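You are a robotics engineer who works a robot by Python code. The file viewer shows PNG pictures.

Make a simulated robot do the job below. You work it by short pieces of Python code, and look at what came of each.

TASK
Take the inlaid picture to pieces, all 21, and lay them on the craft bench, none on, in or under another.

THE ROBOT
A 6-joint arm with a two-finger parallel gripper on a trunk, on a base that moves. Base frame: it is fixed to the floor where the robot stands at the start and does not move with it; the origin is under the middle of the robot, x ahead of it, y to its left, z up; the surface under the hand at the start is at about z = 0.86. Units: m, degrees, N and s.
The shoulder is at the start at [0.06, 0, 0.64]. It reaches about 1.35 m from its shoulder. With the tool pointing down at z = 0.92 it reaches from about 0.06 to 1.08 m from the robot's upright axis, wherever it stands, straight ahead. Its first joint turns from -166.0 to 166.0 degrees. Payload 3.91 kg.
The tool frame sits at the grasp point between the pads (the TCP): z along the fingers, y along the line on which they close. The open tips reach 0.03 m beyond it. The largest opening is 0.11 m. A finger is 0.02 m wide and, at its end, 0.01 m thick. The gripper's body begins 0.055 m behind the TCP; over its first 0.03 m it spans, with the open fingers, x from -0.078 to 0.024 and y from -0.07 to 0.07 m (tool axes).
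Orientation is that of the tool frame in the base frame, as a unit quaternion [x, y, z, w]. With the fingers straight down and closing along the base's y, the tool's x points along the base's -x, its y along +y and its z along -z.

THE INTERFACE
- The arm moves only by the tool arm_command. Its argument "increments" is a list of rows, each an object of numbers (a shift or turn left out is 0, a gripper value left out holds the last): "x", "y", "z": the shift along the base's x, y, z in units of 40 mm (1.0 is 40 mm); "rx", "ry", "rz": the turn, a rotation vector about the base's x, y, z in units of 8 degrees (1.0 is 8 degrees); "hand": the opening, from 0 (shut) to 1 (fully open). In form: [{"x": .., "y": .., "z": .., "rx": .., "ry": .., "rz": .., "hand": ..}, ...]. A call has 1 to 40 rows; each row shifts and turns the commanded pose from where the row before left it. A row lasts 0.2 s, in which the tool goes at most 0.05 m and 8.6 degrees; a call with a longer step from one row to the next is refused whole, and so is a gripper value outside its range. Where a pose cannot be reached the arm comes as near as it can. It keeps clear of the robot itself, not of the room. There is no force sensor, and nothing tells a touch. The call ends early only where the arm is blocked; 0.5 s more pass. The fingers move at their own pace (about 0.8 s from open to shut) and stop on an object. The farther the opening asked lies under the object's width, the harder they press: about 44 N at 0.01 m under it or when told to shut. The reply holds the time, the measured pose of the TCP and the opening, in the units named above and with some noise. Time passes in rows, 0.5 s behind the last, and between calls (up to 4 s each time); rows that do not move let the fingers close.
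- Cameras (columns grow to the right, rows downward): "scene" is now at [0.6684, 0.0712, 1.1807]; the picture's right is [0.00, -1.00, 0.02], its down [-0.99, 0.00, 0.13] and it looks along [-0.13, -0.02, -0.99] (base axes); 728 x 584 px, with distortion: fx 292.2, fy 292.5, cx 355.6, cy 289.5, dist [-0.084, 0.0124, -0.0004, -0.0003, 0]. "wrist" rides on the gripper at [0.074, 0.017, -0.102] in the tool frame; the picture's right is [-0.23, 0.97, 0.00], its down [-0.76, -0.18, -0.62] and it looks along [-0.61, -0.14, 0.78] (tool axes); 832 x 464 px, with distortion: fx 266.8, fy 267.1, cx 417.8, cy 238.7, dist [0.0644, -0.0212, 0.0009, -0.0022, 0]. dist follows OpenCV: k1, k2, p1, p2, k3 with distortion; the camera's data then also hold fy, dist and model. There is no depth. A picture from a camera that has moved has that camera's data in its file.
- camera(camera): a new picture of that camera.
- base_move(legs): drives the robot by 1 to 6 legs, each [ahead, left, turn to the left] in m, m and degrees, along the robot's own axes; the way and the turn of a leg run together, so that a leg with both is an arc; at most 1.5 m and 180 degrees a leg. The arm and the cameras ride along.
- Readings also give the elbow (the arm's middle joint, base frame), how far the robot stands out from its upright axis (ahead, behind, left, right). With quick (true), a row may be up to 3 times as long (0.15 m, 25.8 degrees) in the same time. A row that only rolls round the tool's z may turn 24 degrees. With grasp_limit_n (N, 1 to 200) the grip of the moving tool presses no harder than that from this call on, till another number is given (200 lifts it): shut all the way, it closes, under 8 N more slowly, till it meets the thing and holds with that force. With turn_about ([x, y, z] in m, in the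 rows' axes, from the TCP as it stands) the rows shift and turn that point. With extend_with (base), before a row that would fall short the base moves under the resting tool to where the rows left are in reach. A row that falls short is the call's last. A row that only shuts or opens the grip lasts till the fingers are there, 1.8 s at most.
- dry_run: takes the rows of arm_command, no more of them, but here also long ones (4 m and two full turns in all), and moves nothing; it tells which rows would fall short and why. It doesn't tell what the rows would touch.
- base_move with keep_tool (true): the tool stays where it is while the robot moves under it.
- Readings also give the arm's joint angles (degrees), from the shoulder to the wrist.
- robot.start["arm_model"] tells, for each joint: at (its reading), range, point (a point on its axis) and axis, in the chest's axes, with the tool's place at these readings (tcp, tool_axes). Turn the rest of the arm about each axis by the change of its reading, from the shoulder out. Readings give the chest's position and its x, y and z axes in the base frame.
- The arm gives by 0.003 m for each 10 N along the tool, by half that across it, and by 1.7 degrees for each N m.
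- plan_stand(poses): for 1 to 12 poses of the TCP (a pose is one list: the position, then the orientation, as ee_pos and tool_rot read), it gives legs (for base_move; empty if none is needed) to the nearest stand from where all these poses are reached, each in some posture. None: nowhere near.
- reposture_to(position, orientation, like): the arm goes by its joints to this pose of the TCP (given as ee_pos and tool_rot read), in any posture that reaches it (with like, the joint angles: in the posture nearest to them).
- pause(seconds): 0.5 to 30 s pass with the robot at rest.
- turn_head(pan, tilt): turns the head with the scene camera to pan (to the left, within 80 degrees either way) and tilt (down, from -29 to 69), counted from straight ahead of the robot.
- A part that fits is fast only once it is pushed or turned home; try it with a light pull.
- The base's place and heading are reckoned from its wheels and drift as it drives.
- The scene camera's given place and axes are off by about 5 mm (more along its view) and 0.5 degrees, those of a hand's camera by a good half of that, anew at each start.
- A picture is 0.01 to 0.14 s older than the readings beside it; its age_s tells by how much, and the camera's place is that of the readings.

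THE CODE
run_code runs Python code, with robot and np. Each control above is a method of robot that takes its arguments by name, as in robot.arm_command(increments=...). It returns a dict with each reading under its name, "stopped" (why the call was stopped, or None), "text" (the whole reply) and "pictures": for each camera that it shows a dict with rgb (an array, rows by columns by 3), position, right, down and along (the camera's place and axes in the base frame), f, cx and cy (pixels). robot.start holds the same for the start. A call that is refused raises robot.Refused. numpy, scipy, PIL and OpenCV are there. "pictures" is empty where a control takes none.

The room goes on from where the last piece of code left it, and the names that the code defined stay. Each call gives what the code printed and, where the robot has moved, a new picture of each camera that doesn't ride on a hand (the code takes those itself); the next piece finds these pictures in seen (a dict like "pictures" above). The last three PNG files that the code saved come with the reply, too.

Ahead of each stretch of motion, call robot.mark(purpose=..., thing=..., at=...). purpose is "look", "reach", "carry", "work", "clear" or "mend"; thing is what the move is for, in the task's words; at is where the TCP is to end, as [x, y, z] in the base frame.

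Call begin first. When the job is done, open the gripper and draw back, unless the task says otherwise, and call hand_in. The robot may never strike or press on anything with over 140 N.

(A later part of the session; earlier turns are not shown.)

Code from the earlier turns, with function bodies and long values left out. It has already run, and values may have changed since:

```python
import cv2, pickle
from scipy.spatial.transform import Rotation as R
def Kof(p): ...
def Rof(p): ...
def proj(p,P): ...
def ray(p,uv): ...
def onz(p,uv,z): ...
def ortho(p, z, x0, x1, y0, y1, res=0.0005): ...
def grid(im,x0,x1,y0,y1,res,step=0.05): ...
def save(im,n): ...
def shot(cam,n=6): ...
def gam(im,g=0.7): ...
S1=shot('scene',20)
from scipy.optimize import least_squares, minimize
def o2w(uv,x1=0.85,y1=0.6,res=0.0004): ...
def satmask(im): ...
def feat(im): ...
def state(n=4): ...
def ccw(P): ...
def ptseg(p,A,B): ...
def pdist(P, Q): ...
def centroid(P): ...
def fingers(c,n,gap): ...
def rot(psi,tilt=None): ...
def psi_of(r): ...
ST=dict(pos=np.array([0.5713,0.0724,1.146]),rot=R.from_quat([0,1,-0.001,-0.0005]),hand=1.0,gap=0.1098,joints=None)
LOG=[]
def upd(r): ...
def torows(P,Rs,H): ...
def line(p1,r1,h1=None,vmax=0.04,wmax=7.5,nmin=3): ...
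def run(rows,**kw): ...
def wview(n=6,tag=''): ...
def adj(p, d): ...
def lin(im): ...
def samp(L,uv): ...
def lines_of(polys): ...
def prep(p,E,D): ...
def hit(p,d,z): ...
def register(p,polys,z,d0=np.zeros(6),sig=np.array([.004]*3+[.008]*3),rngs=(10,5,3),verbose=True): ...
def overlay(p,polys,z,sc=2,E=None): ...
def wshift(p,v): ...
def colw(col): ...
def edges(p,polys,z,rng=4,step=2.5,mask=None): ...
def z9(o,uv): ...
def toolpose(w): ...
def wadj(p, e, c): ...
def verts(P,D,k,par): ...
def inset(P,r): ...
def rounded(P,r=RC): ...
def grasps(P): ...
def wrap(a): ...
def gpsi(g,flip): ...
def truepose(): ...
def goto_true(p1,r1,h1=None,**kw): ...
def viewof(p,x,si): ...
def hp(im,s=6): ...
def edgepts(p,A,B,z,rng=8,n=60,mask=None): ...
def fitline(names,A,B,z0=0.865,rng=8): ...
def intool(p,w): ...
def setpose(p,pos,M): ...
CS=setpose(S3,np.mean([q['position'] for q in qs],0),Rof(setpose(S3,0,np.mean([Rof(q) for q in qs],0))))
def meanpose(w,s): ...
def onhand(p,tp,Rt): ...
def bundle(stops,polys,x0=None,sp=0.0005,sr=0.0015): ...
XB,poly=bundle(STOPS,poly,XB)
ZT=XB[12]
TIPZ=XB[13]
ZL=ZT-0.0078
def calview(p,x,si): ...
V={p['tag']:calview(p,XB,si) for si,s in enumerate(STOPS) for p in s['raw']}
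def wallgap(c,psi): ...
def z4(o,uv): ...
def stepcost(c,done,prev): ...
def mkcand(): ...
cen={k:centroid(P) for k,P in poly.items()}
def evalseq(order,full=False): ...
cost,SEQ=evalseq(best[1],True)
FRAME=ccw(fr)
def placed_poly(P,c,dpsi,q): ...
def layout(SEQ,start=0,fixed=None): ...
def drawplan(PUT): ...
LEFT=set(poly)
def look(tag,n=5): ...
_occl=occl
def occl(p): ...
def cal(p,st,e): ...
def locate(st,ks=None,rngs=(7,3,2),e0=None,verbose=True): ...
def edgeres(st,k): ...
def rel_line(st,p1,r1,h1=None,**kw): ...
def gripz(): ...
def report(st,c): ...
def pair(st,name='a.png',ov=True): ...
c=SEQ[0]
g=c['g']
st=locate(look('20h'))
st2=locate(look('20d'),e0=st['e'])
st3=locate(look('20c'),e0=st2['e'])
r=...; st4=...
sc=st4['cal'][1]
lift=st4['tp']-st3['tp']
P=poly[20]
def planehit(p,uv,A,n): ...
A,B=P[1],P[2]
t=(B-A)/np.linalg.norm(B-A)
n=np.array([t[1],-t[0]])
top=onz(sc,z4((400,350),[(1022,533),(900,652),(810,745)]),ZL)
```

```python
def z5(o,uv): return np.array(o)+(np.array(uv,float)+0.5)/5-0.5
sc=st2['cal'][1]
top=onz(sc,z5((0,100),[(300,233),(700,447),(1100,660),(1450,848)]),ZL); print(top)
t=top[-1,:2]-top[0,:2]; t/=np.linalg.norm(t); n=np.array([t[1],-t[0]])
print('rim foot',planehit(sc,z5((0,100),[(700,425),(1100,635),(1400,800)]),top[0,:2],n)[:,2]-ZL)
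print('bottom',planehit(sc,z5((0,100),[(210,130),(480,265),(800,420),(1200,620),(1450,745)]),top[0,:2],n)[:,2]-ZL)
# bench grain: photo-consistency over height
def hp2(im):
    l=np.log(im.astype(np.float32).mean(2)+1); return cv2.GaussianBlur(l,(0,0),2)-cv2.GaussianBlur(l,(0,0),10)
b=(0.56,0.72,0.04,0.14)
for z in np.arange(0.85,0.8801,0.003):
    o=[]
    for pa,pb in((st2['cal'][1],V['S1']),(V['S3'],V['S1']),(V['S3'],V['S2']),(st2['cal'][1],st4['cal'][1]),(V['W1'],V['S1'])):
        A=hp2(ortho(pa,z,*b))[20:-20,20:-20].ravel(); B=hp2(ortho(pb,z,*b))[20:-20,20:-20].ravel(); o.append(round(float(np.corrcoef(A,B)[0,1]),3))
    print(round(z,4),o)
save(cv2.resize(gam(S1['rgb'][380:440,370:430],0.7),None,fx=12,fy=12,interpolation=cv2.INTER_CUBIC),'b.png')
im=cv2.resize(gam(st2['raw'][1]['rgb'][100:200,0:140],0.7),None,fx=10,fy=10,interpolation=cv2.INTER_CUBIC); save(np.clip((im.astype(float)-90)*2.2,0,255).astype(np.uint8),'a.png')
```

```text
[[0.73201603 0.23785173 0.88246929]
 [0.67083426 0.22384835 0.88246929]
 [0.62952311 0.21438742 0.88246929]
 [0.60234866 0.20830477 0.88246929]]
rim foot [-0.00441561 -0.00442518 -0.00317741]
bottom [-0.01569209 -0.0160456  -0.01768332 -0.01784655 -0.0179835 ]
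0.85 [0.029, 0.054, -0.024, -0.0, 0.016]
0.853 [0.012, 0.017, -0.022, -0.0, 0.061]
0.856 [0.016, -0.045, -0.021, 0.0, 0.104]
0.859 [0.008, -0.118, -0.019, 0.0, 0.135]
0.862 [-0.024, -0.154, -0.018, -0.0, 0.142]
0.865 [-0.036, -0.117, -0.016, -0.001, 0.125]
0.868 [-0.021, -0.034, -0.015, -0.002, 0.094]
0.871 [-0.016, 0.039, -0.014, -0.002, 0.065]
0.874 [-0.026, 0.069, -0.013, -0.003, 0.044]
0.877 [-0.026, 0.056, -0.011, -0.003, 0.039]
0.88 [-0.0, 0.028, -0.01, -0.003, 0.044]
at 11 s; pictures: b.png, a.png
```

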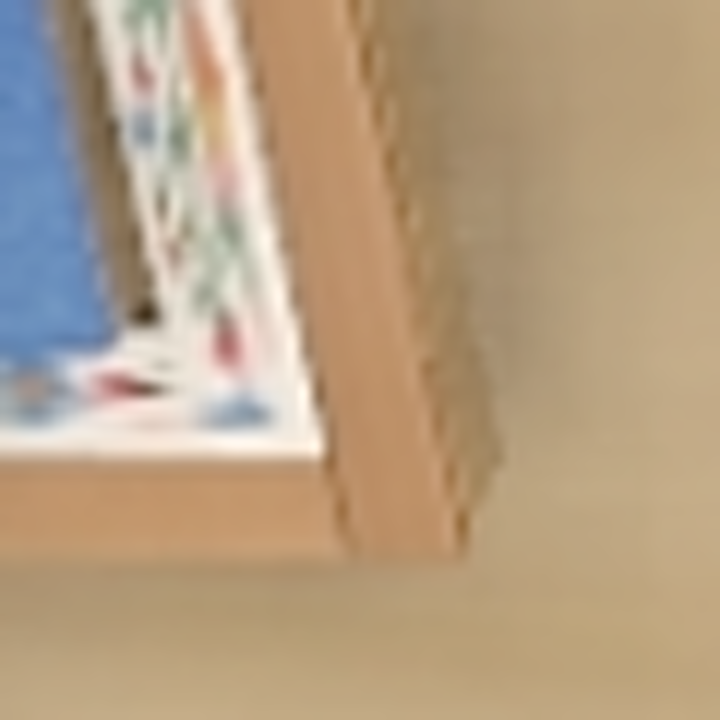

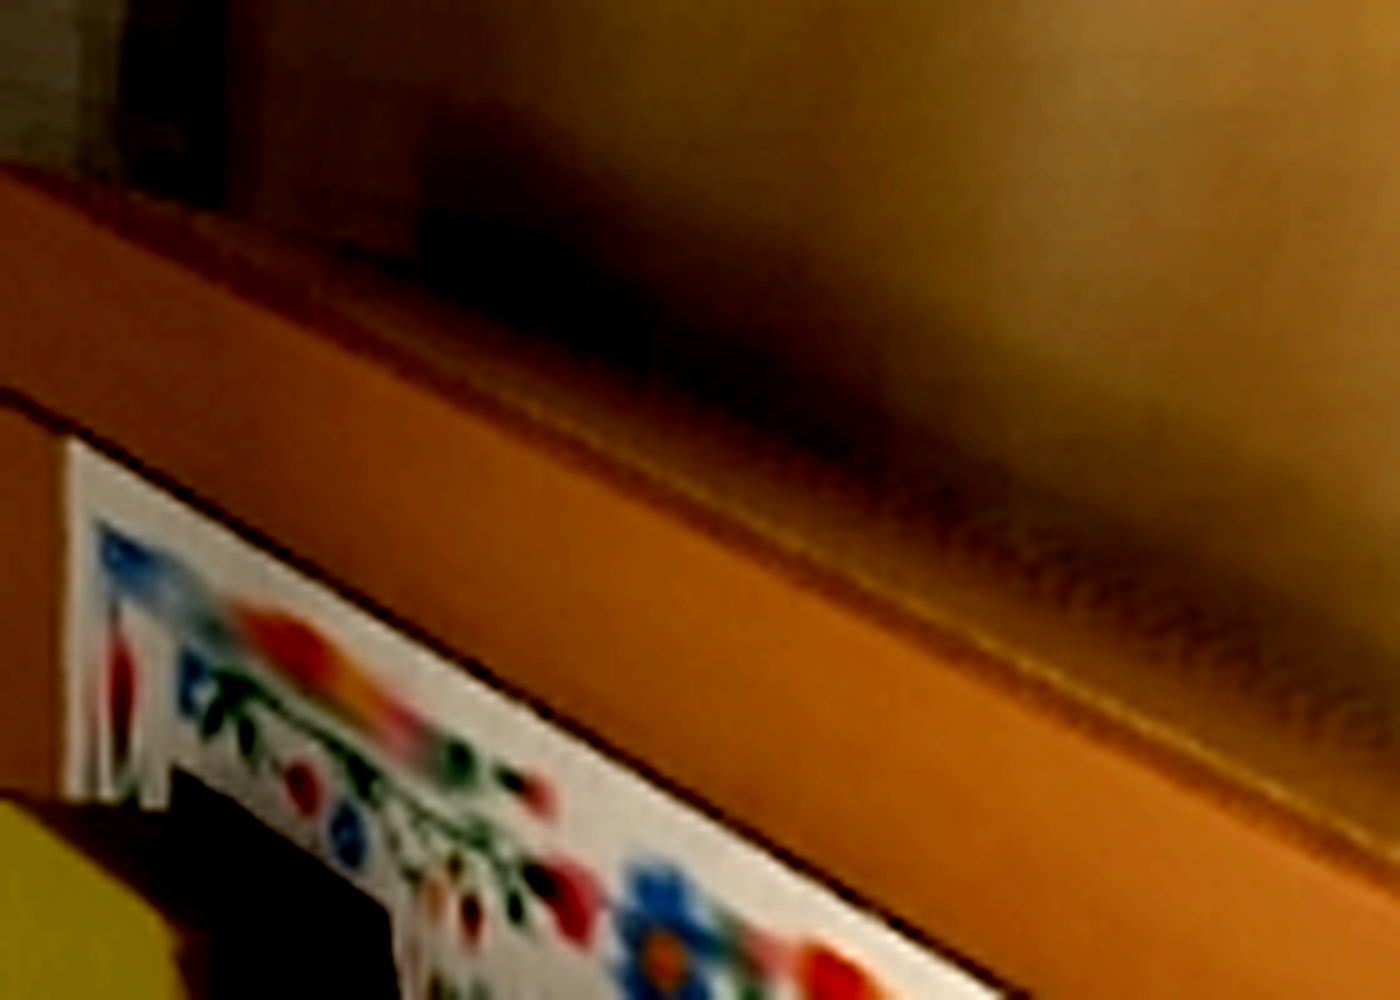

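```python
def corner_h(p,top,bot):
    T=onz(p,[top],ZL)[0]; zs=np.arange(0.85,0.88,0.0002); u=proj(p,np.c_[np.tile(T[:2],(len(zs),1)),zs]); e=np.linalg.norm(u-bot,axis=1); return np.round(T,4),round(zs[e.argmin()],4),round(e.min(),2)
zz=lambda o,uv,s: np.array(o)+(np.array(uv,float)+0.5)/s-0.5
print(corner_h(V['S1'],zz((370,380),(460,560),12),zz((370,380),(502,460),12)))
print(corner_h(st2['cal'][1],zz((0,100),(-5,168),10),zz((0,100),(420,265),10)))
print(corner_h(st2['cal'][1],zz((0,100),(10,172),10),zz((0,100),(400,262),10)))
ims=[]
for p,(u,v) in((V['S1'],(342,112)),(V['S3'],(80,138)),(st4['cal'][1],(100,146)),(V['S2'],(565,400))):
    im=cv2.resize(p['rgb'][v-20:v+20,u-20:u+25],None,fx=10,fy=10,interpolation=cv2.INTER_CUBIC).astype(float); im=np.clip((im-im.mean())*2.5+128,0,255).astype(np.uint8)
    for C in(FRAME[2],FRAME[1]):
        q=proj(p,[[*C,z] for z in(ZL,ZL-0.004,ZL-0.016,ZL-0.019,ZL-0.022)])
        for a in q:
            if a[0]>0: cv2.circle(im,tuple(np.round((a-[u-20,v-20]+0.5)*10-0.5).astype(int).tolist()),2,(0,0,255),-1)
    ims.append(im)
save(np.vstack([np.hstack(ims[:2]),np.hstack(ims[2:])]),'a.png')
```

```text
(array([0.4441, 0.171 , 0.8825]), np.float64(0.8646), np.float64(0.44))
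(array([0.7987, 0.2544, 0.8825]), np.float64(0.8648), np.float64(0.83))
(array([0.7969, 0.2538, 0.8825]), np.float64(0.8664), np.float64(0.67))
at 11 s; pictures: a.png
```

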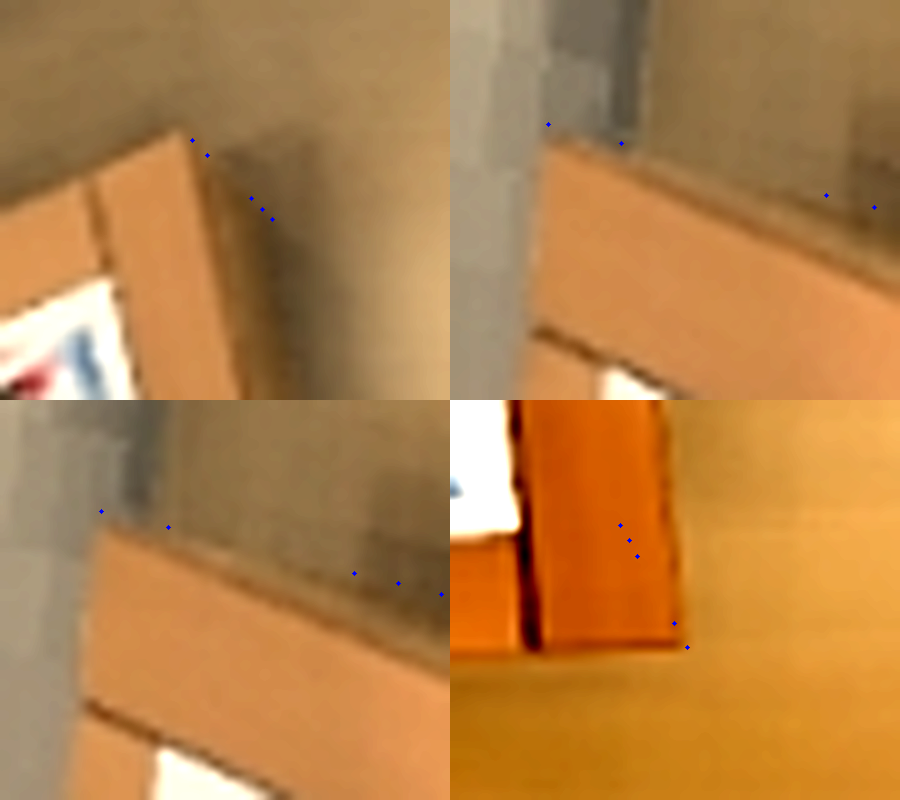

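```python
ZB=0.8655; TH=0.012; DROP=(ZT-TH)-ZB; print('drop',DROP)
def sprof(n):
    v=np.minimum(np.minimum(np.arange(n)+0.4,n-np.arange(n)-0.6),2.8); v=np.sin(np.minimum(v/2.8,1)*np.pi/2)**1.3; return v/v.sum()
def arc(dxy,dpsi,up,down,o_up,o_dn,h0=None,h1=None,vmax=0.044,wmax=7.8,nmin=4):
    # up / down: lists of per-row z steps; the level move overlaps them by o_up / o_dn rows
    dxy=np.asarray(dxy,float)
    for n in range(nmin,34):
        s=sprof(n)
        if s.max()*np.linalg.norm(dxy)<=vmax and s.max()*abs(dpsi)<=wmax and n>=o_up+o_dn: break
    i0=len(up)-o_up; N=i0+n+len(down)-o_dn
    Z=np.zeros(N); Z[:len(up)]+=up
    if len(down): Z[N-len(down):]-=down
    S=np.zeros(N); S[i0:i0+n]=s; C=np.cumsum(S); rows=[]
    for i in range(N):
        row=dict(x=float(dxy[0]*S[i]/0.04),y=float(dxy[1]*S[i]/0.04),z=float(Z[i]/0.04),rz=float(dpsi*S[i]/8))
        if h1 is not None: row['hand']=float(h1 if i>=i0+1 else h0)
        assert np.linalg.norm([row['x'],row['y'],row['z']])*0.04<0.0499
        rows.append(row)
    return rows
def prof(total,w): w=np.array(w,float); return total*w/w.sum()
CPSI=c['psi']
def carry(c,tp,zg,lifted=False):
    global CPSI
    zp=zg-DROP-0.0002
    robot.mark(purpose='carry',thing=NAME[c['k']],at=[*map(float,c['place']),float(zp)])
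    up=[] if lifted else prof(0.040,[4,10,14,9,3]); ztop=tp[2]+np.sum(up)
    psi=c['psi']+c['dpsi']
    rows=arc(c['place']-tp[:2],psi-CPSI,up,prof(ztop-zp,[4,11,15,13,7,2.5]),0 if lifted else 3,2); CPSI=psi
    r=run(rows); print('  aim',np.round([*c['place'],zp],4),'out',r['stands out']); return r
NAME={1:'large yellow triangle',2:'small yellow triangle',3:'yellow four-sided piece',4:'yellow-green corner triangle',5:'long lime triangle',6:'small lime triangle',7:'green triangle',8:'green four-sided piece',9:'green five-sided piece',10:'thin sea-green piece',11:'green edge piece',12:'sea-green edge piece',13:'teal triangle',14:'turquoise piece',15:'light blue triangle',16:'small blue triangle',17:'blue edge piece',18:'blue four-sided piece',19:'large blue triangle',20:'dark blue piece'}
NAME={k:v+' of the inlaid picture' for k,v in NAME.items()}
r=carry(c,st4['tp'],st3['tp'][2],lifted=True)
st5=look('20p'); print(st5['c'],st5['ps'][:,2])
save(cv2.resize(gam(st5['raw'][0]['rgb'][0:300,200:650]),None,fx=3,fy=3,interpolation=cv2.INTER_CUBIC),'a.png')
```

```text
drop 0.012769289537866158
t 13.1 [0.4877, 0.0624, 0.9003] [0.31, 0.951, 0.001, -0.001] psi -36.1 gap 0.0496 [-8.3, -14.7, 0.0, 122.0, 0.0, 72.6, 44.4]
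  aim [0.4862 0.0622 0.8997] out [0.615, 0.305, 0.305, 0.305]
[0.48669055 0.06233673 0.89964061] [0.89919717 0.89942466 0.9003    ]
at 13 s; pictures: scene, a.png
```

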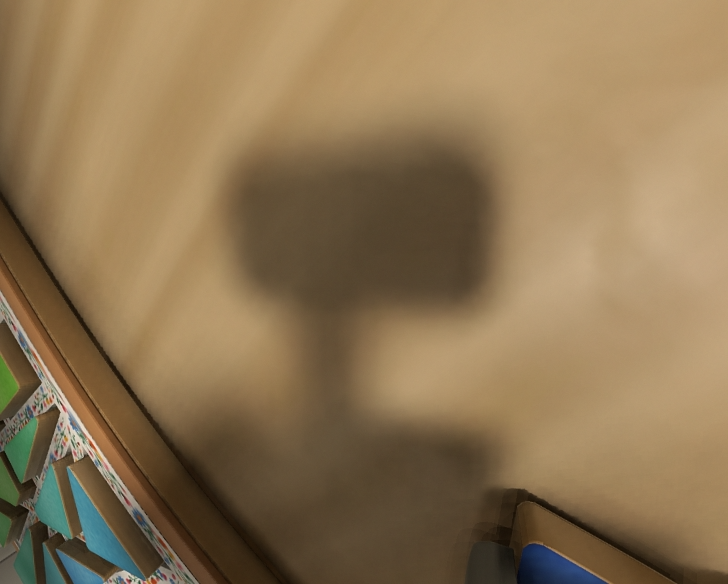

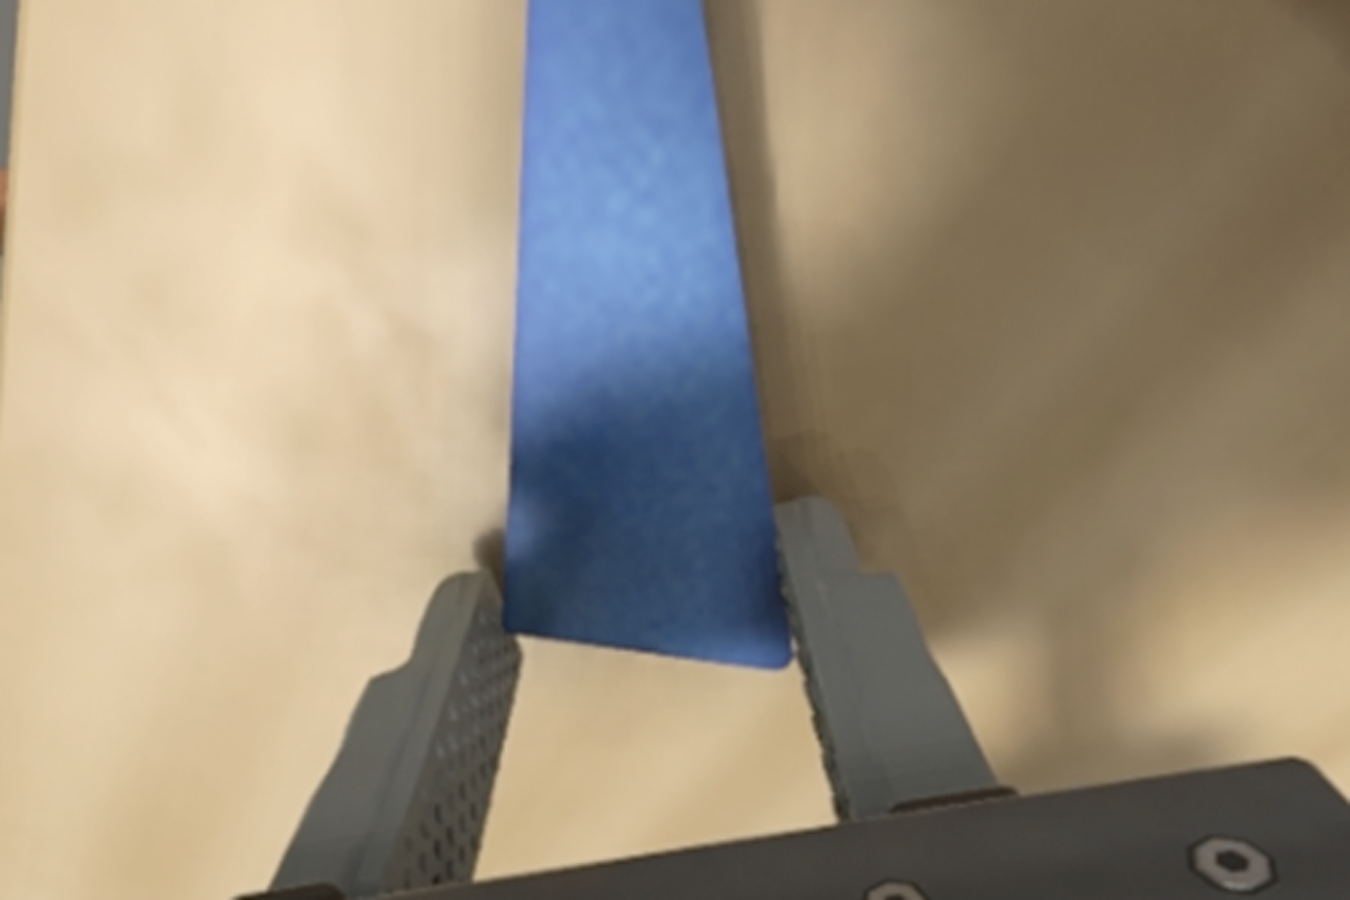

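```python
sc=cal(st5['raw'][1],st5,np.zeros(6))
save(cv2.resize(gam(st5['raw'][1]['rgb'][170:584,0:320]),None,fx=3,fy=3,interpolation=cv2.INTER_CUBIC),'b.png')
robot.mark(purpose='clear',thing=NAME[20],at=[*map(float,c['place']),0.935])
r=run([dict(hand=(g['w']+0.012)/0.11)])
st6=look('20o')
save(np.hstack([cv2.resize(gam(s['raw'][1]['rgb'][470:584,460:620]),None,fx=5,fy=5,interpolation=cv2.INTER_CUBIC) for s in(st5,st6)]),'a.png')
def fit_piece(st,Q,z0,e=np.zeros(6),rngs=(8,4,2),sz=0.004):
    # shift, turn and height of one piece's top, from both cameras
    c0=centroid(Q); x=np.array([0,0,0,z0]); views=[cal(p,st,e) for p in st['raw']]
    mk=lambda x: placed_poly(Q,c0,np.degrees(x[2]),c0+x[:2])
    for rng in rngs:
        P={0:mk(x)}; Es=[edges(p,P,x[3],rng) for p in views]; Os=[(p,E,prep(p,E,lines_of(P))) for p,E in zip(views,Es) if len(E)]
        if not Os: return None
        def f(y):
            D=lines_of({0:mk(y)}); out=[]
            for p,E,O in Os:
                m=np.array([D[k][0] for k in O['keys']]); n=np.array([D[k][2] for k in O['keys']]); out.append(((hit(p,O['d'],y[3])-m)*n).sum(1)*O['sc'])
            return np.r_[np.concatenate(out),y[0]/0.005,y[1]/0.005,y[2]/0.05,(y[3]-z0)/sz]
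        x=least_squares(f,x,loss='soft_l1',f_scale=0.4,x_scale=[1e-3,1e-3,1e-2,1e-3]).x
    print('  piece shift',np.round(x[:2]*1e3,1),'turn %.1f top z %.4f'%(np.degrees(x[2]),x[3]),[len(E) for E in Es],'mad %.2f'%np.median(abs(f(x))))
    return mk(x),x[3]
Q=placed_poly(poly[20],g['c'],c['dpsi'],c['place'])
fit_piece(st5,Q,ZB+TH); fit_piece(st6,Q,ZB+TH)
r=run([dict(z=float(z/0.04)) for z in prof(0.034,[5,12,12,5])])
st7=look('20u'); fit_piece(st7,Q,ZB+TH)
```

```text
t 13.7 [0.4872, 0.0623, 0.9003] [0.31, 0.951, 0.001, -0.001] psi -36.1 gap 0.0627 [-8.2, -14.8, 0.0, 122.1, 0.0, 72.7, 44.4]
  piece shift [-0.3  1.1] turn -0.8 top z 0.8779 [30, 0] mad 0.08
  piece shift [-0.5  1.2] turn -0.5 top z 0.8738 [58, 0] mad 0.13
t 15.0 [0.488, 0.0617, 0.9324] [0.31, 0.951, 0.001, -0.001] psi -36.1 gap 0.0627 [-8.2, -15.4, 0.0, 119.0, 0.0, 76.3, 44.3]
  piece shift [-0.3  0.9] turn -0.3 top z 0.8747 [91, 12] mad 0.07
at 15 s; pictures: scene, b.png, a.png
```

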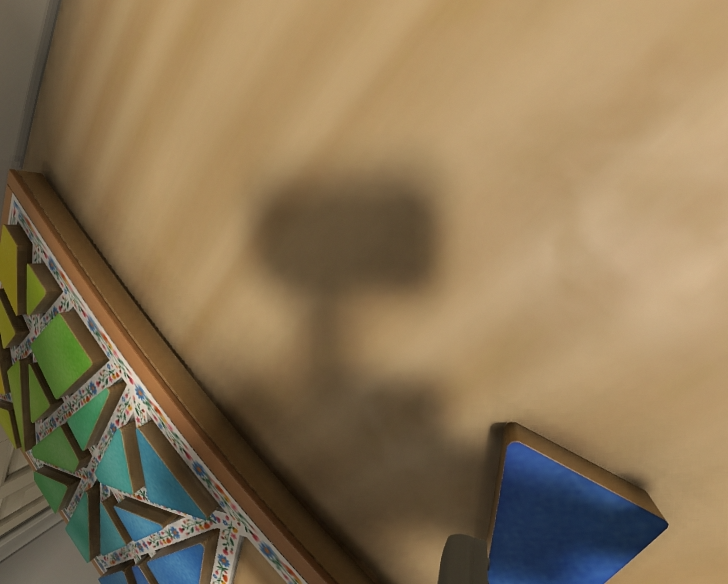

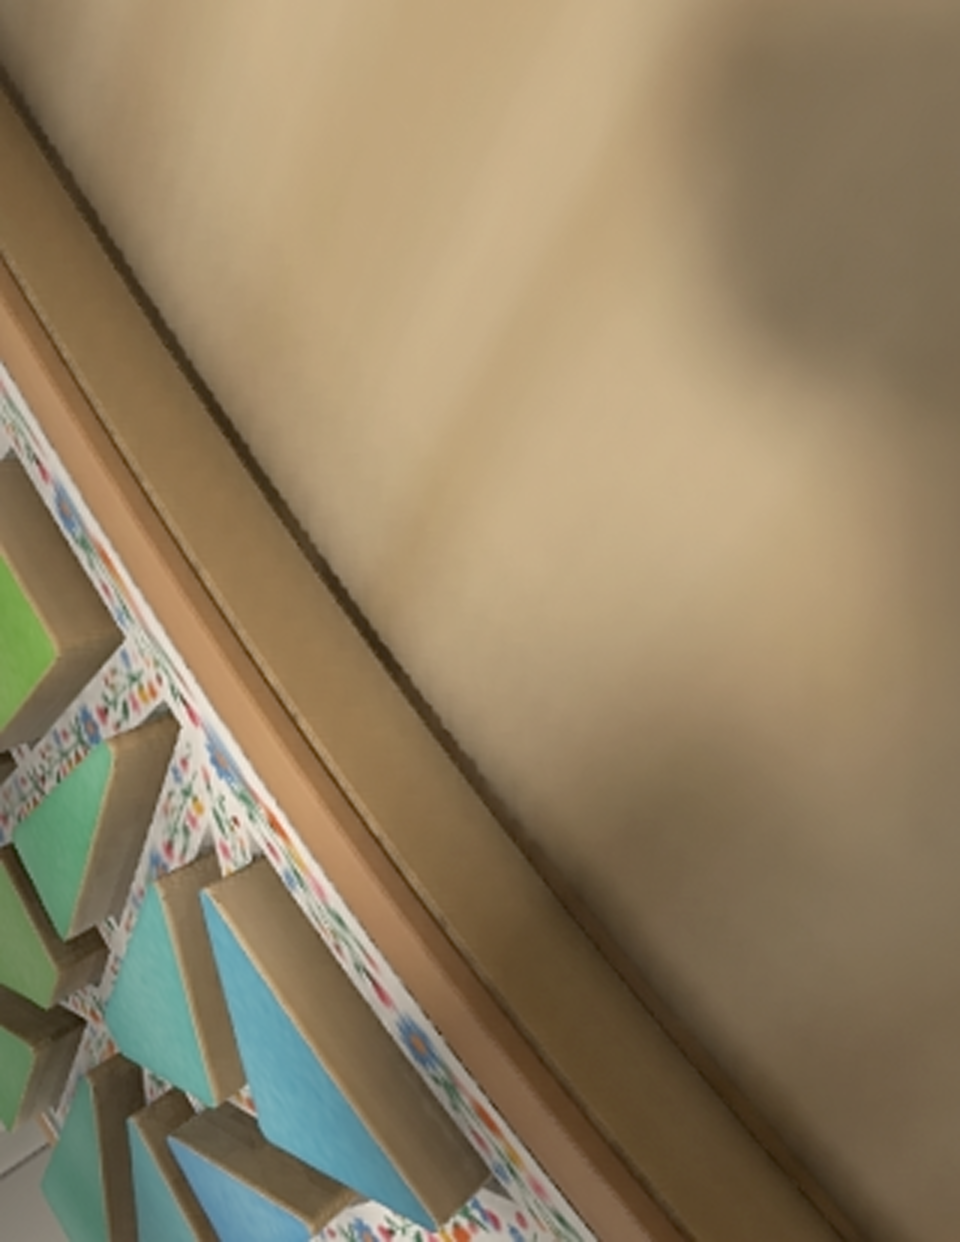

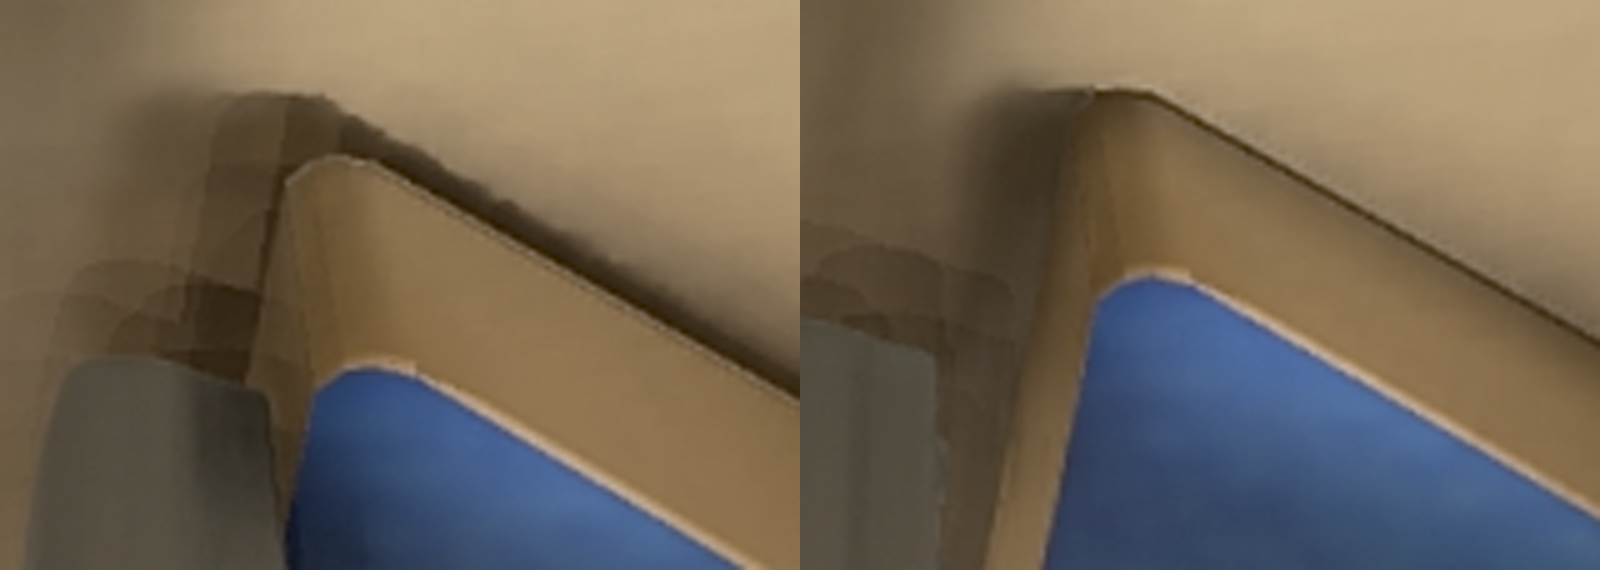

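```python
Qp=placed_poly(poly[20],st3['tp'][:2],c['dpsi'],st5['c'][:2]); A,B=Qp[2],Qp[3]; t=(B-A)/np.linalg.norm(B-A); n=np.array([t[1],-t[0]])
sc=cal(st5['raw'][1],st5,np.zeros(6))
z_a=planehit(sc,z5((460,470),[(500,420),(650,505),(500,232),(700,345)]),A,n)[:,2]
z_b=planehit(sc,z5((460,470),[(500,345),(700,462),(500,175),(700,290)]),A,n)[:,2]
print(z_a,z_b,z_a-z_b)
DROP=DROP+0.0002+float(np.mean(z_a-z_b)); ZB=ZT-TH-DROP; print('DROP',DROP,'ZB',ZB)
PLACED={20:Q}
def opening(c): return c['g']['w']+2*min(0.0045,(0.0025+c['d'])/2)
def hoverz(): return ZT+TIPZ+0.012
def reach(c,tp):
    global CPSI
    g=c['g']; robot.mark(purpose='reach',thing=NAME[c['k']],at=[*map(float,g['c']),float(gripz())])
    ztop=hoverz()+0.022; up=prof(ztop-tp[2],[7,7,4,2]) if ztop-tp[2]>0.002 else []
    ztop=tp[2]+np.sum(up)
    h1=opening(c)/0.11; h0=ST['hand']
    rows=arc(g['c']-tp[:2],c['psi']-CPSI,up,prof(ztop-hoverz(),[3,7,7,4,1.5]),len(up),3,h0,h1,nmin=7); CPSI=c['psi']
    r=run(rows); print('  out',r['stands out'])
    st=locate(look('%dh'%c['k'])); report(st,c); return st
c=SEQ[1]; g=c['g']; st=reach(c,st7['c']); pair(st)
```

```text
[0.87701429 0.87691499 0.86508649 0.86523729] [0.87265718 0.87284639 0.86071448 0.86113701] [0.0043571  0.0040686  0.00437202 0.00410029]
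DROP 0.01719379230389006 ZB 0.8610754972339761
t 18.6 [0.496, 0.4162, 0.9312] [0.257, 0.966, 0.003, -0.001] psi -29.8 gap 0.0602 [-43.6, 1.2, 0.0, 103.4, 0.2, 75.0, 73.4]
  out [0.625, 0.305, 0.492, 0.305]
locate 17h [177, 599] mad 0.20 [ 0.3 -1.2  0.1] [ 0.07  0.11 -0.01]
tip err along n 0.3, across 0.9, above face 20.4 mm; yaw err -0.13 tilt 0.41 {'w1': -0.33, 'w2': 0.72, 'w3': -0.01, 's2': 0.02, 's3': 0.03}
at 19 s; pictures: scene, a.png
```

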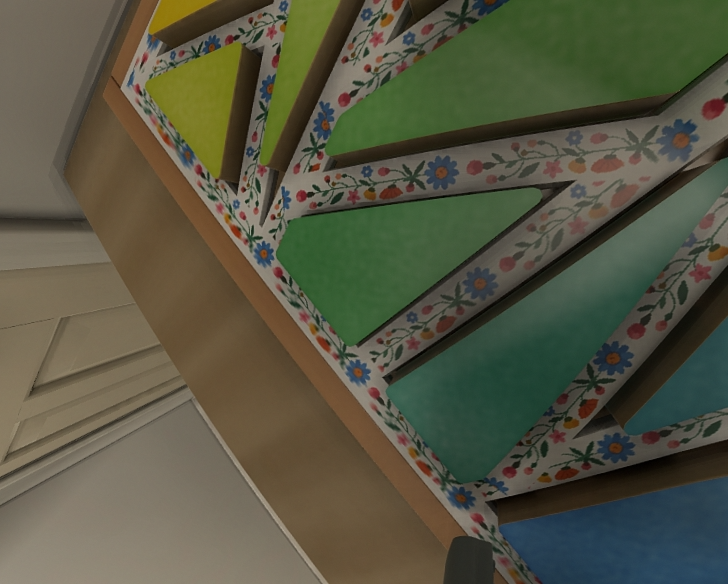

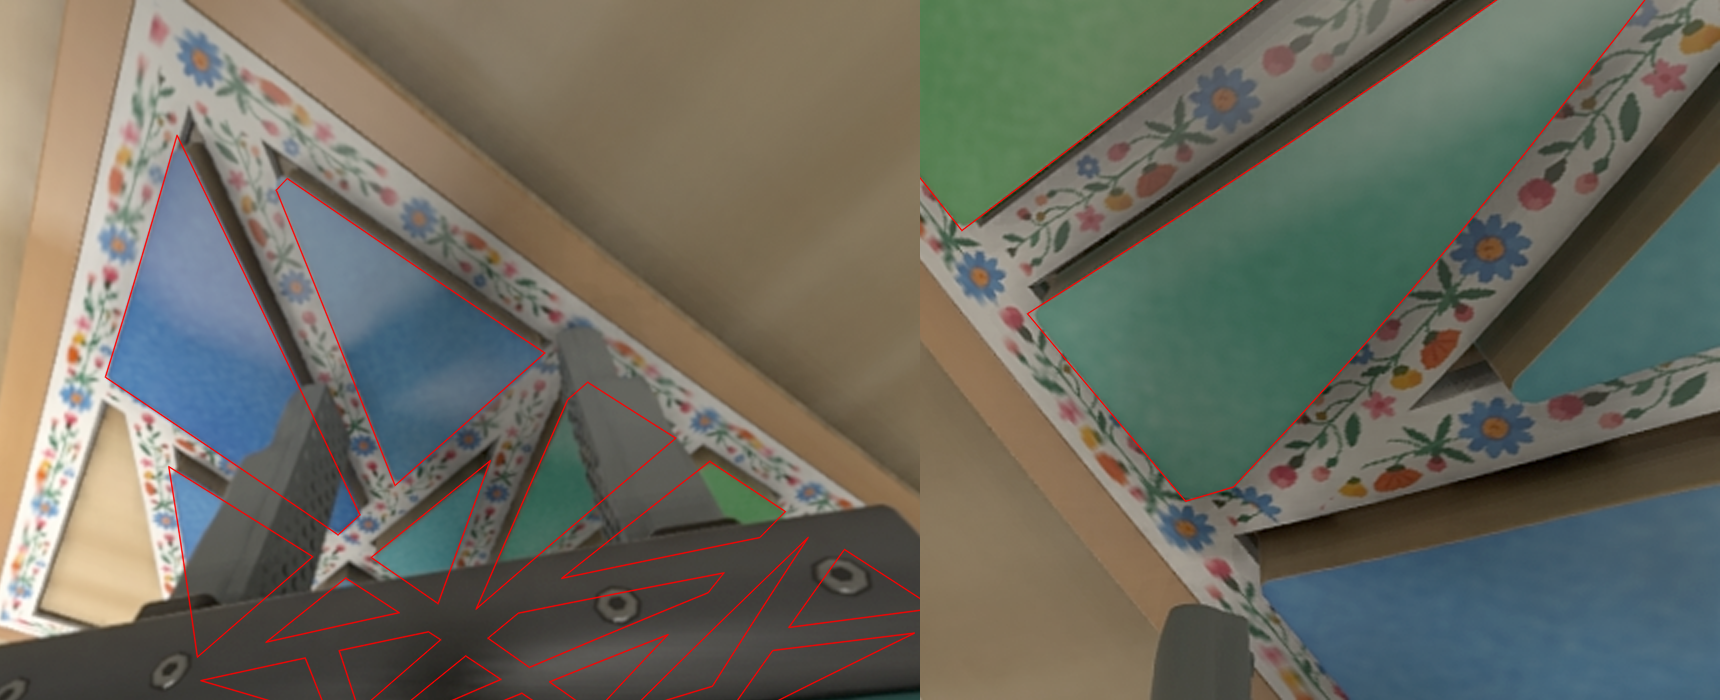

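```python
def down_rows(st,c):
    global CPSI
    g=c['g']; tip=st['tp']+st['R'].apply([0,0,TIPZ]); d=g['c']-tip[:2]; dz=tip[2]-(ZL+0.0012); dpsi=wrap(c['psi']-psi_of(st['R']))
    if abs(dpsi)<0.4: dpsi=0
    assert np.linalg.norm(d)<0.006 and 0.012<dz<0.03 and abs(dpsi)<3,(d,dz,dpsi)
    return [dict(x=float(d[0]*a/0.04),y=float(d[1]*a/0.04),z=float(-z/0.04),rz=float(dpsi*a/8)) for a,z in zip([0.6,0.4,0,0],prof(dz,[3,7,7,3]))]
def grip(st,c,check=None):
    g=c['g']; rows=down_rows(st,c); shut=dict(hand=(g['w']-0.012)/0.11); check=c['d']<0.003 if check is None else check
    if check:
        run(rows); s2=locate(look('%dd'%c['k']),e0=st['e'],rngs=(4,2),verbose=False); report(s2,c)
        assert s2['tp'][2]-TIPZ-ZL<0.003,'fingers stand high'
        r=run([shut],grasp_limit_n=20)
    else: r=run(rows+[dict(z=0.0),shut],grasp_limit_n=20)
    s3=locate(look('%dc'%c['k']),e0=st['e'],rngs=(4,2),verbose=False); report(s3,c); print('  gap %.4f width %.4f'%(r['finger_gap'],g['w']))
    assert abs(r['finger_gap']-g['w']+0.0007)<0.003 and s3['tp'][2]-TIPZ-ZL<0.0035,'grip is off'
    return s3
def setdown(c,s3):
    g=c['g']; gap0=ST['gap']; r=carry(c,s3['tp'],s3['tp'][2]); LEFT.discard(c['k'])
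    sp=look('%dp'%c['k'],3); c['sp']=sp; print('  z at place',np.round(sp['ps'][:,2]-(s3['tp'][2]-DROP),4))
    assert abs(r['finger_gap']-gap0)<0.0015,'gap changed'
    return sp
def letgo(c,s3,sp):
    g=c['g']; robot.mark(purpose='clear',thing=NAME[c['k']],at=[*map(float,c['place']),float(sp['c'][2]+0.034)])
    run([dict(hand=(g['w']+0.012)/0.11)]+[dict(z=float(z/0.04)) for z in prof(0.034,[5,12,12,5])])
    su=look('%du'%c['k'],4); c['su']=su
    tip=s3['tp']+s3['R'].apply([0,0,TIPZ]); Q=placed_poly(poly[c['k']],tip[:2],c['dpsi'],sp['c'][:2]); o=fit_piece(su,Q,ZB+TH)
    PLACED[c['k']]=Q if o is None else o[0]
    return su
def montage(sts,name='a.png'):
    rows=[np.hstack([gam(s['raw'][0]['rgb'][0:330,150:700]),gam(s['raw'][1]['rgb'][254:584,228:728])]) for s in sts]; save(np.vstack(rows),name)
s3=grip(st,c); sp=setdown(c,s3); montage([s3,sp])
```

```text
t 19.8 [0.4973, 0.4151, 0.9118] [0.257, 0.966, 0.002, -0.001] psi -29.8 gap 0.0602 [-43.5, 1.5, 0.0, 105.1, 0.2, 73.1, 73.2]
tip err along n -0.3, across -0.5, above face 1.7 mm; yaw err -0.15 tilt 0.41 {'w1': -0.38, 'w2': 0.87, 'w3': -0.05}
t 20.3 [0.4978, 0.4152, 0.9113] [0.257, 0.966, 0.002, -0.001] psi -29.8 gap 0.0545 [-43.4, 1.6, 0.0, 105.1, 0.2, 73.1, 73.2]
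tip err along n 0.1, across -0.7, above face 1.1 mm; yaw err -0.18 tilt 0.32 {'w1': -0.01, 'w2': 0.49, 'w3': -0.12}
  gap 0.0545 width 0.0552
t 24.0 [0.5344, 0.1265, 0.8958] [0.257, 0.966, 0.001, -0.002] psi -29.8 gap 0.0544 [-14.9, -8.7, 0.0, 117.3, 0.3, 71.3, 44.6]
  aim [0.5348 0.1275 0.8946] out [0.663, 0.305, 0.305, 0.305]
  z at place [0.0006 0.0001 0.001 ]
at 24 s; pictures: scene, a.png
```

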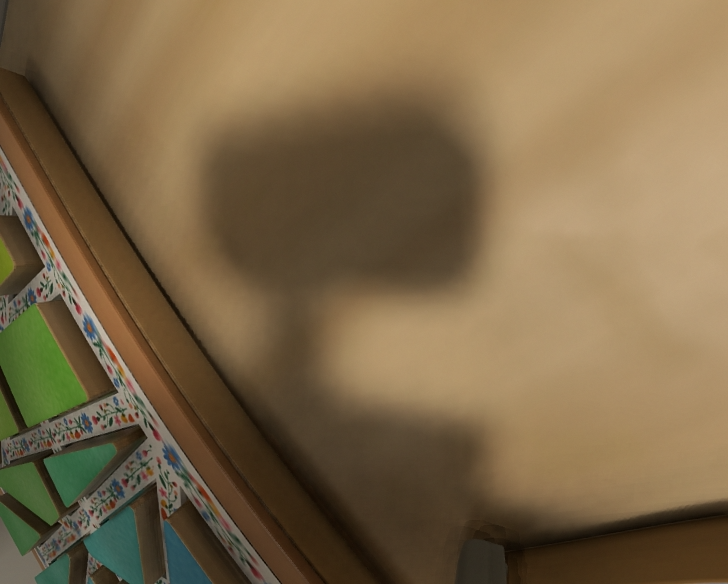

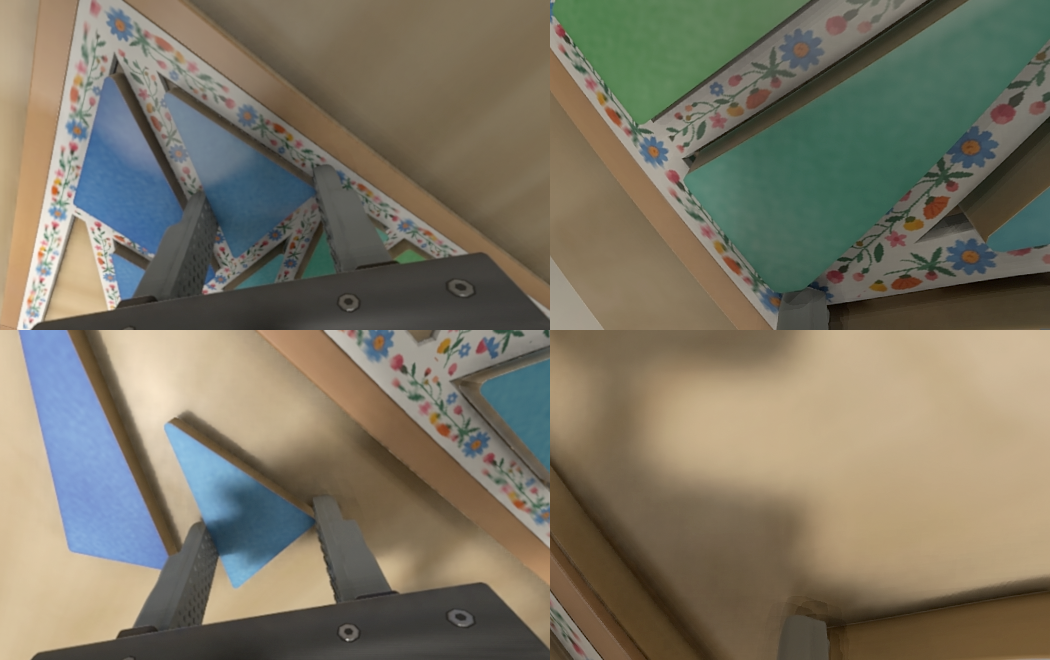

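```python
robot.mark(purpose='clear',thing=NAME[17],at=[*map(float,c['place']),float(sp['c'][2]+0.034)])
r=run([dict(hand=(g['w']+0.012)/0.11)])
so=look('17o')
save(np.hstack([cv2.resize(gam(s['raw'][1]['rgb'][480:584,480:680]),None,fx=4,fy=4,interpolation=cv2.INTER_CUBIC) for s in(sp,so)]),'b.png')
tip=s3['tp']+s3['R'].apply([0,0,TIPZ]); Q=placed_poly(poly[17],tip[:2],c['dpsi'],sp['c'][:2])
fit_piece(sp,Q,ZB+TH); fit_piece(so,Q,ZB+TH)
run([dict(z=float(z/0.04)) for z in prof(0.034,[5,12,12,5])]); su=look('17u',4); PLACED[17]=fit_piece(su,Q,ZB+TH)[0]
c=SEQ[2]; g=c['g']; st=reach(c,su['c']); pair(st)
```

```text
t 24.6 [0.534, 0.1265, 0.8957] [0.257, 0.966, 0.001, -0.002] psi -29.8 gap 0.0675 [-14.9, -8.7, 0.0, 117.4, 0.3, 71.4, 44.6]
  piece shift [-0.   0.2] turn -0.2 top z 0.8743 [67, 0] mad 0.04
  piece shift [0.3 0.1] turn -0.3 top z 0.8732 [52, 0] mad 0.06
t 25.9 [0.5355, 0.1279, 0.9294] [0.257, 0.966, 0.001, -0.002] psi -29.8 gap 0.0675 [-15.0, -9.4, 0.0, 114.3, 0.3, 75.1, 44.7]
  piece shift [0.5 0.4] turn -0.3 top z 0.8730 [97, 81] mad 0.16
t 28.5 [0.4472, 0.3653, 0.9309] [0.257, 0.966, 0.0, -0.002] psi -29.8 gap 0.0603 [-43.4, -5.6, 0.0, 110.6, 0.2, 75.0, 73.1]
  out [0.575, 0.305, 0.441, 0.305]
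locate 18h [163, 595] mad 0.22 [-0.2 -1.3  0.3] [ 0.12 -0.02  0.03]
tip err along n -0.3, across 1.0, above face 19.9 mm; yaw err -0.08 tilt 0.26 {'w0': -0.34, 'w1': -0.08, 'w3': 0.56, 's1': 0.05, 's2': 0.26, 's3': 0.03}
at 29 s; pictures: scene, b.png, a.png
```

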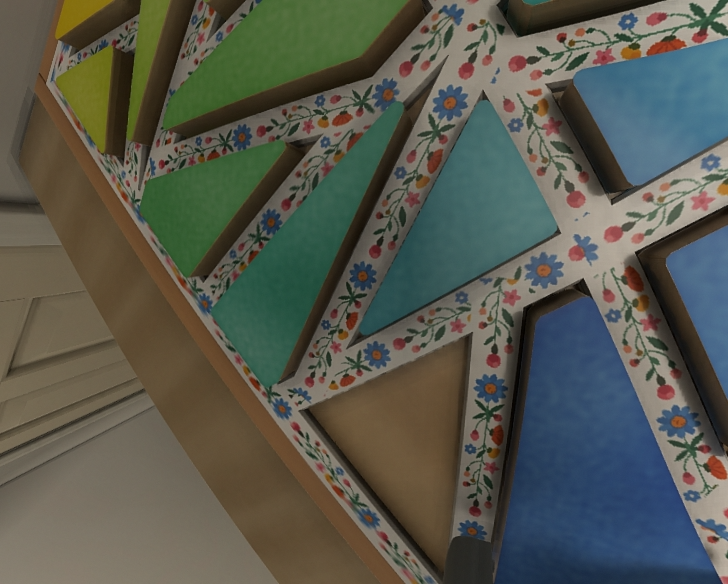

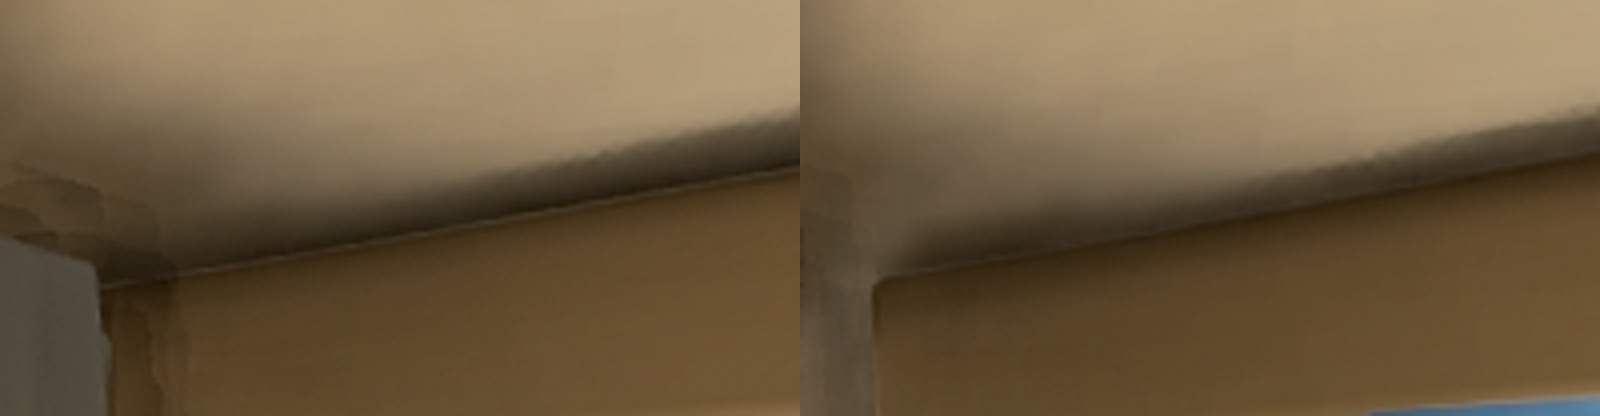

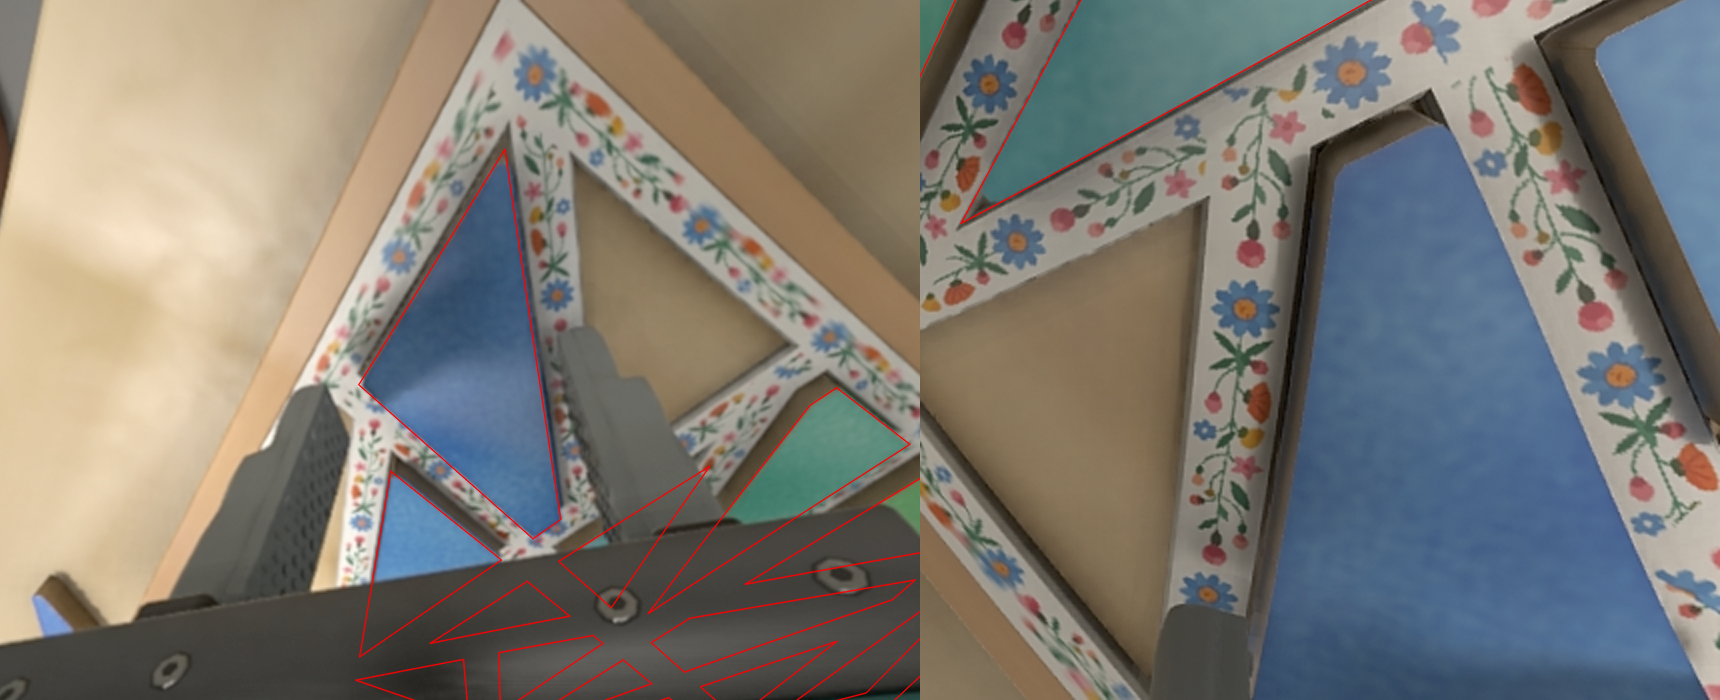

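```python
DROP+=0.0007
IDX=2
def cycle(nxt=True):
    global IDX,st,c,g,s3,sp,su
    c=SEQ[IDX]; g=c['g']; print('--- piece',c['k'])
    s3=grip(st,c); c['s3']=s3; c['sh']=st; sp=setdown(c,s3); su=letgo(c,s3,sp); IDX+=1
    if nxt and IDX<len(SEQ): st=reach(SEQ[IDX],su['c']); montage([s3,su,st])
    else: montage([s3,su])
cycle()
```

```text
--- piece 18
t 30.4 [0.4437, 0.3644, 0.9125] [0.257, 0.966, 0.0, -0.003] psi -29.8 gap 0.0516 [-43.4, -5.4, 0.0, 112.3, 0.2, 73.1, 73.1]
tip err along n 0.5, across -0.0, above face 1.7 mm; yaw err -0.12 tilt 0.44 {'w0': 0.04, 'w1': 0.85, 'w3': -0.36, 's2': -0.28}
  gap 0.0516 width 0.0519
t 33.9 [0.611, 0.122, 0.897] [0.257, 0.966, 0.0, -0.002] psi -29.8 gap 0.051 [-12.4, -1.6, 0.0, 110.3, 0.1, 71.3, 42.2]
  aim [0.6123 0.1219 0.8945] out [0.74, 0.305, 0.305, 0.305]
  z at place [0.0013 0.0003 0.0023]
t 35.6 [0.6105, 0.1208, 0.9286] [0.258, 0.966, -0.001, -0.002] psi -29.9 gap 0.0643 [-12.4, -2.4, 0.0, 107.6, 0.1, 74.9, 42.1]
  piece shift [-0.2 -1.4] turn 0.0 top z 0.8732 [120, 105] mad 0.13
t 38.0 [0.4983, 0.3138, 0.9312] [0.46, 0.888, 0.001, -0.002] psi -54.8 gap 0.0531 [-35.6, -4.9, 0.0, 109.8, 0.3, 74.9, 90.3]
  out [0.615, 0.305, 0.409, 0.305]
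locate 19h [488, 1022] mad 0.19 [-0.5 -0.8  0.3] [ 0.04  0.16 -0.02]
tip err along n 0.4, across -0.0, above face 20.5 mm; yaw err -0.29 tilt 0.45 {'w0': -0.36, 'w1': 0.33, 'w2': -0.02, 's1': 0.34, 's2': 0.12}
at 38 s; pictures: scene, a.png
```

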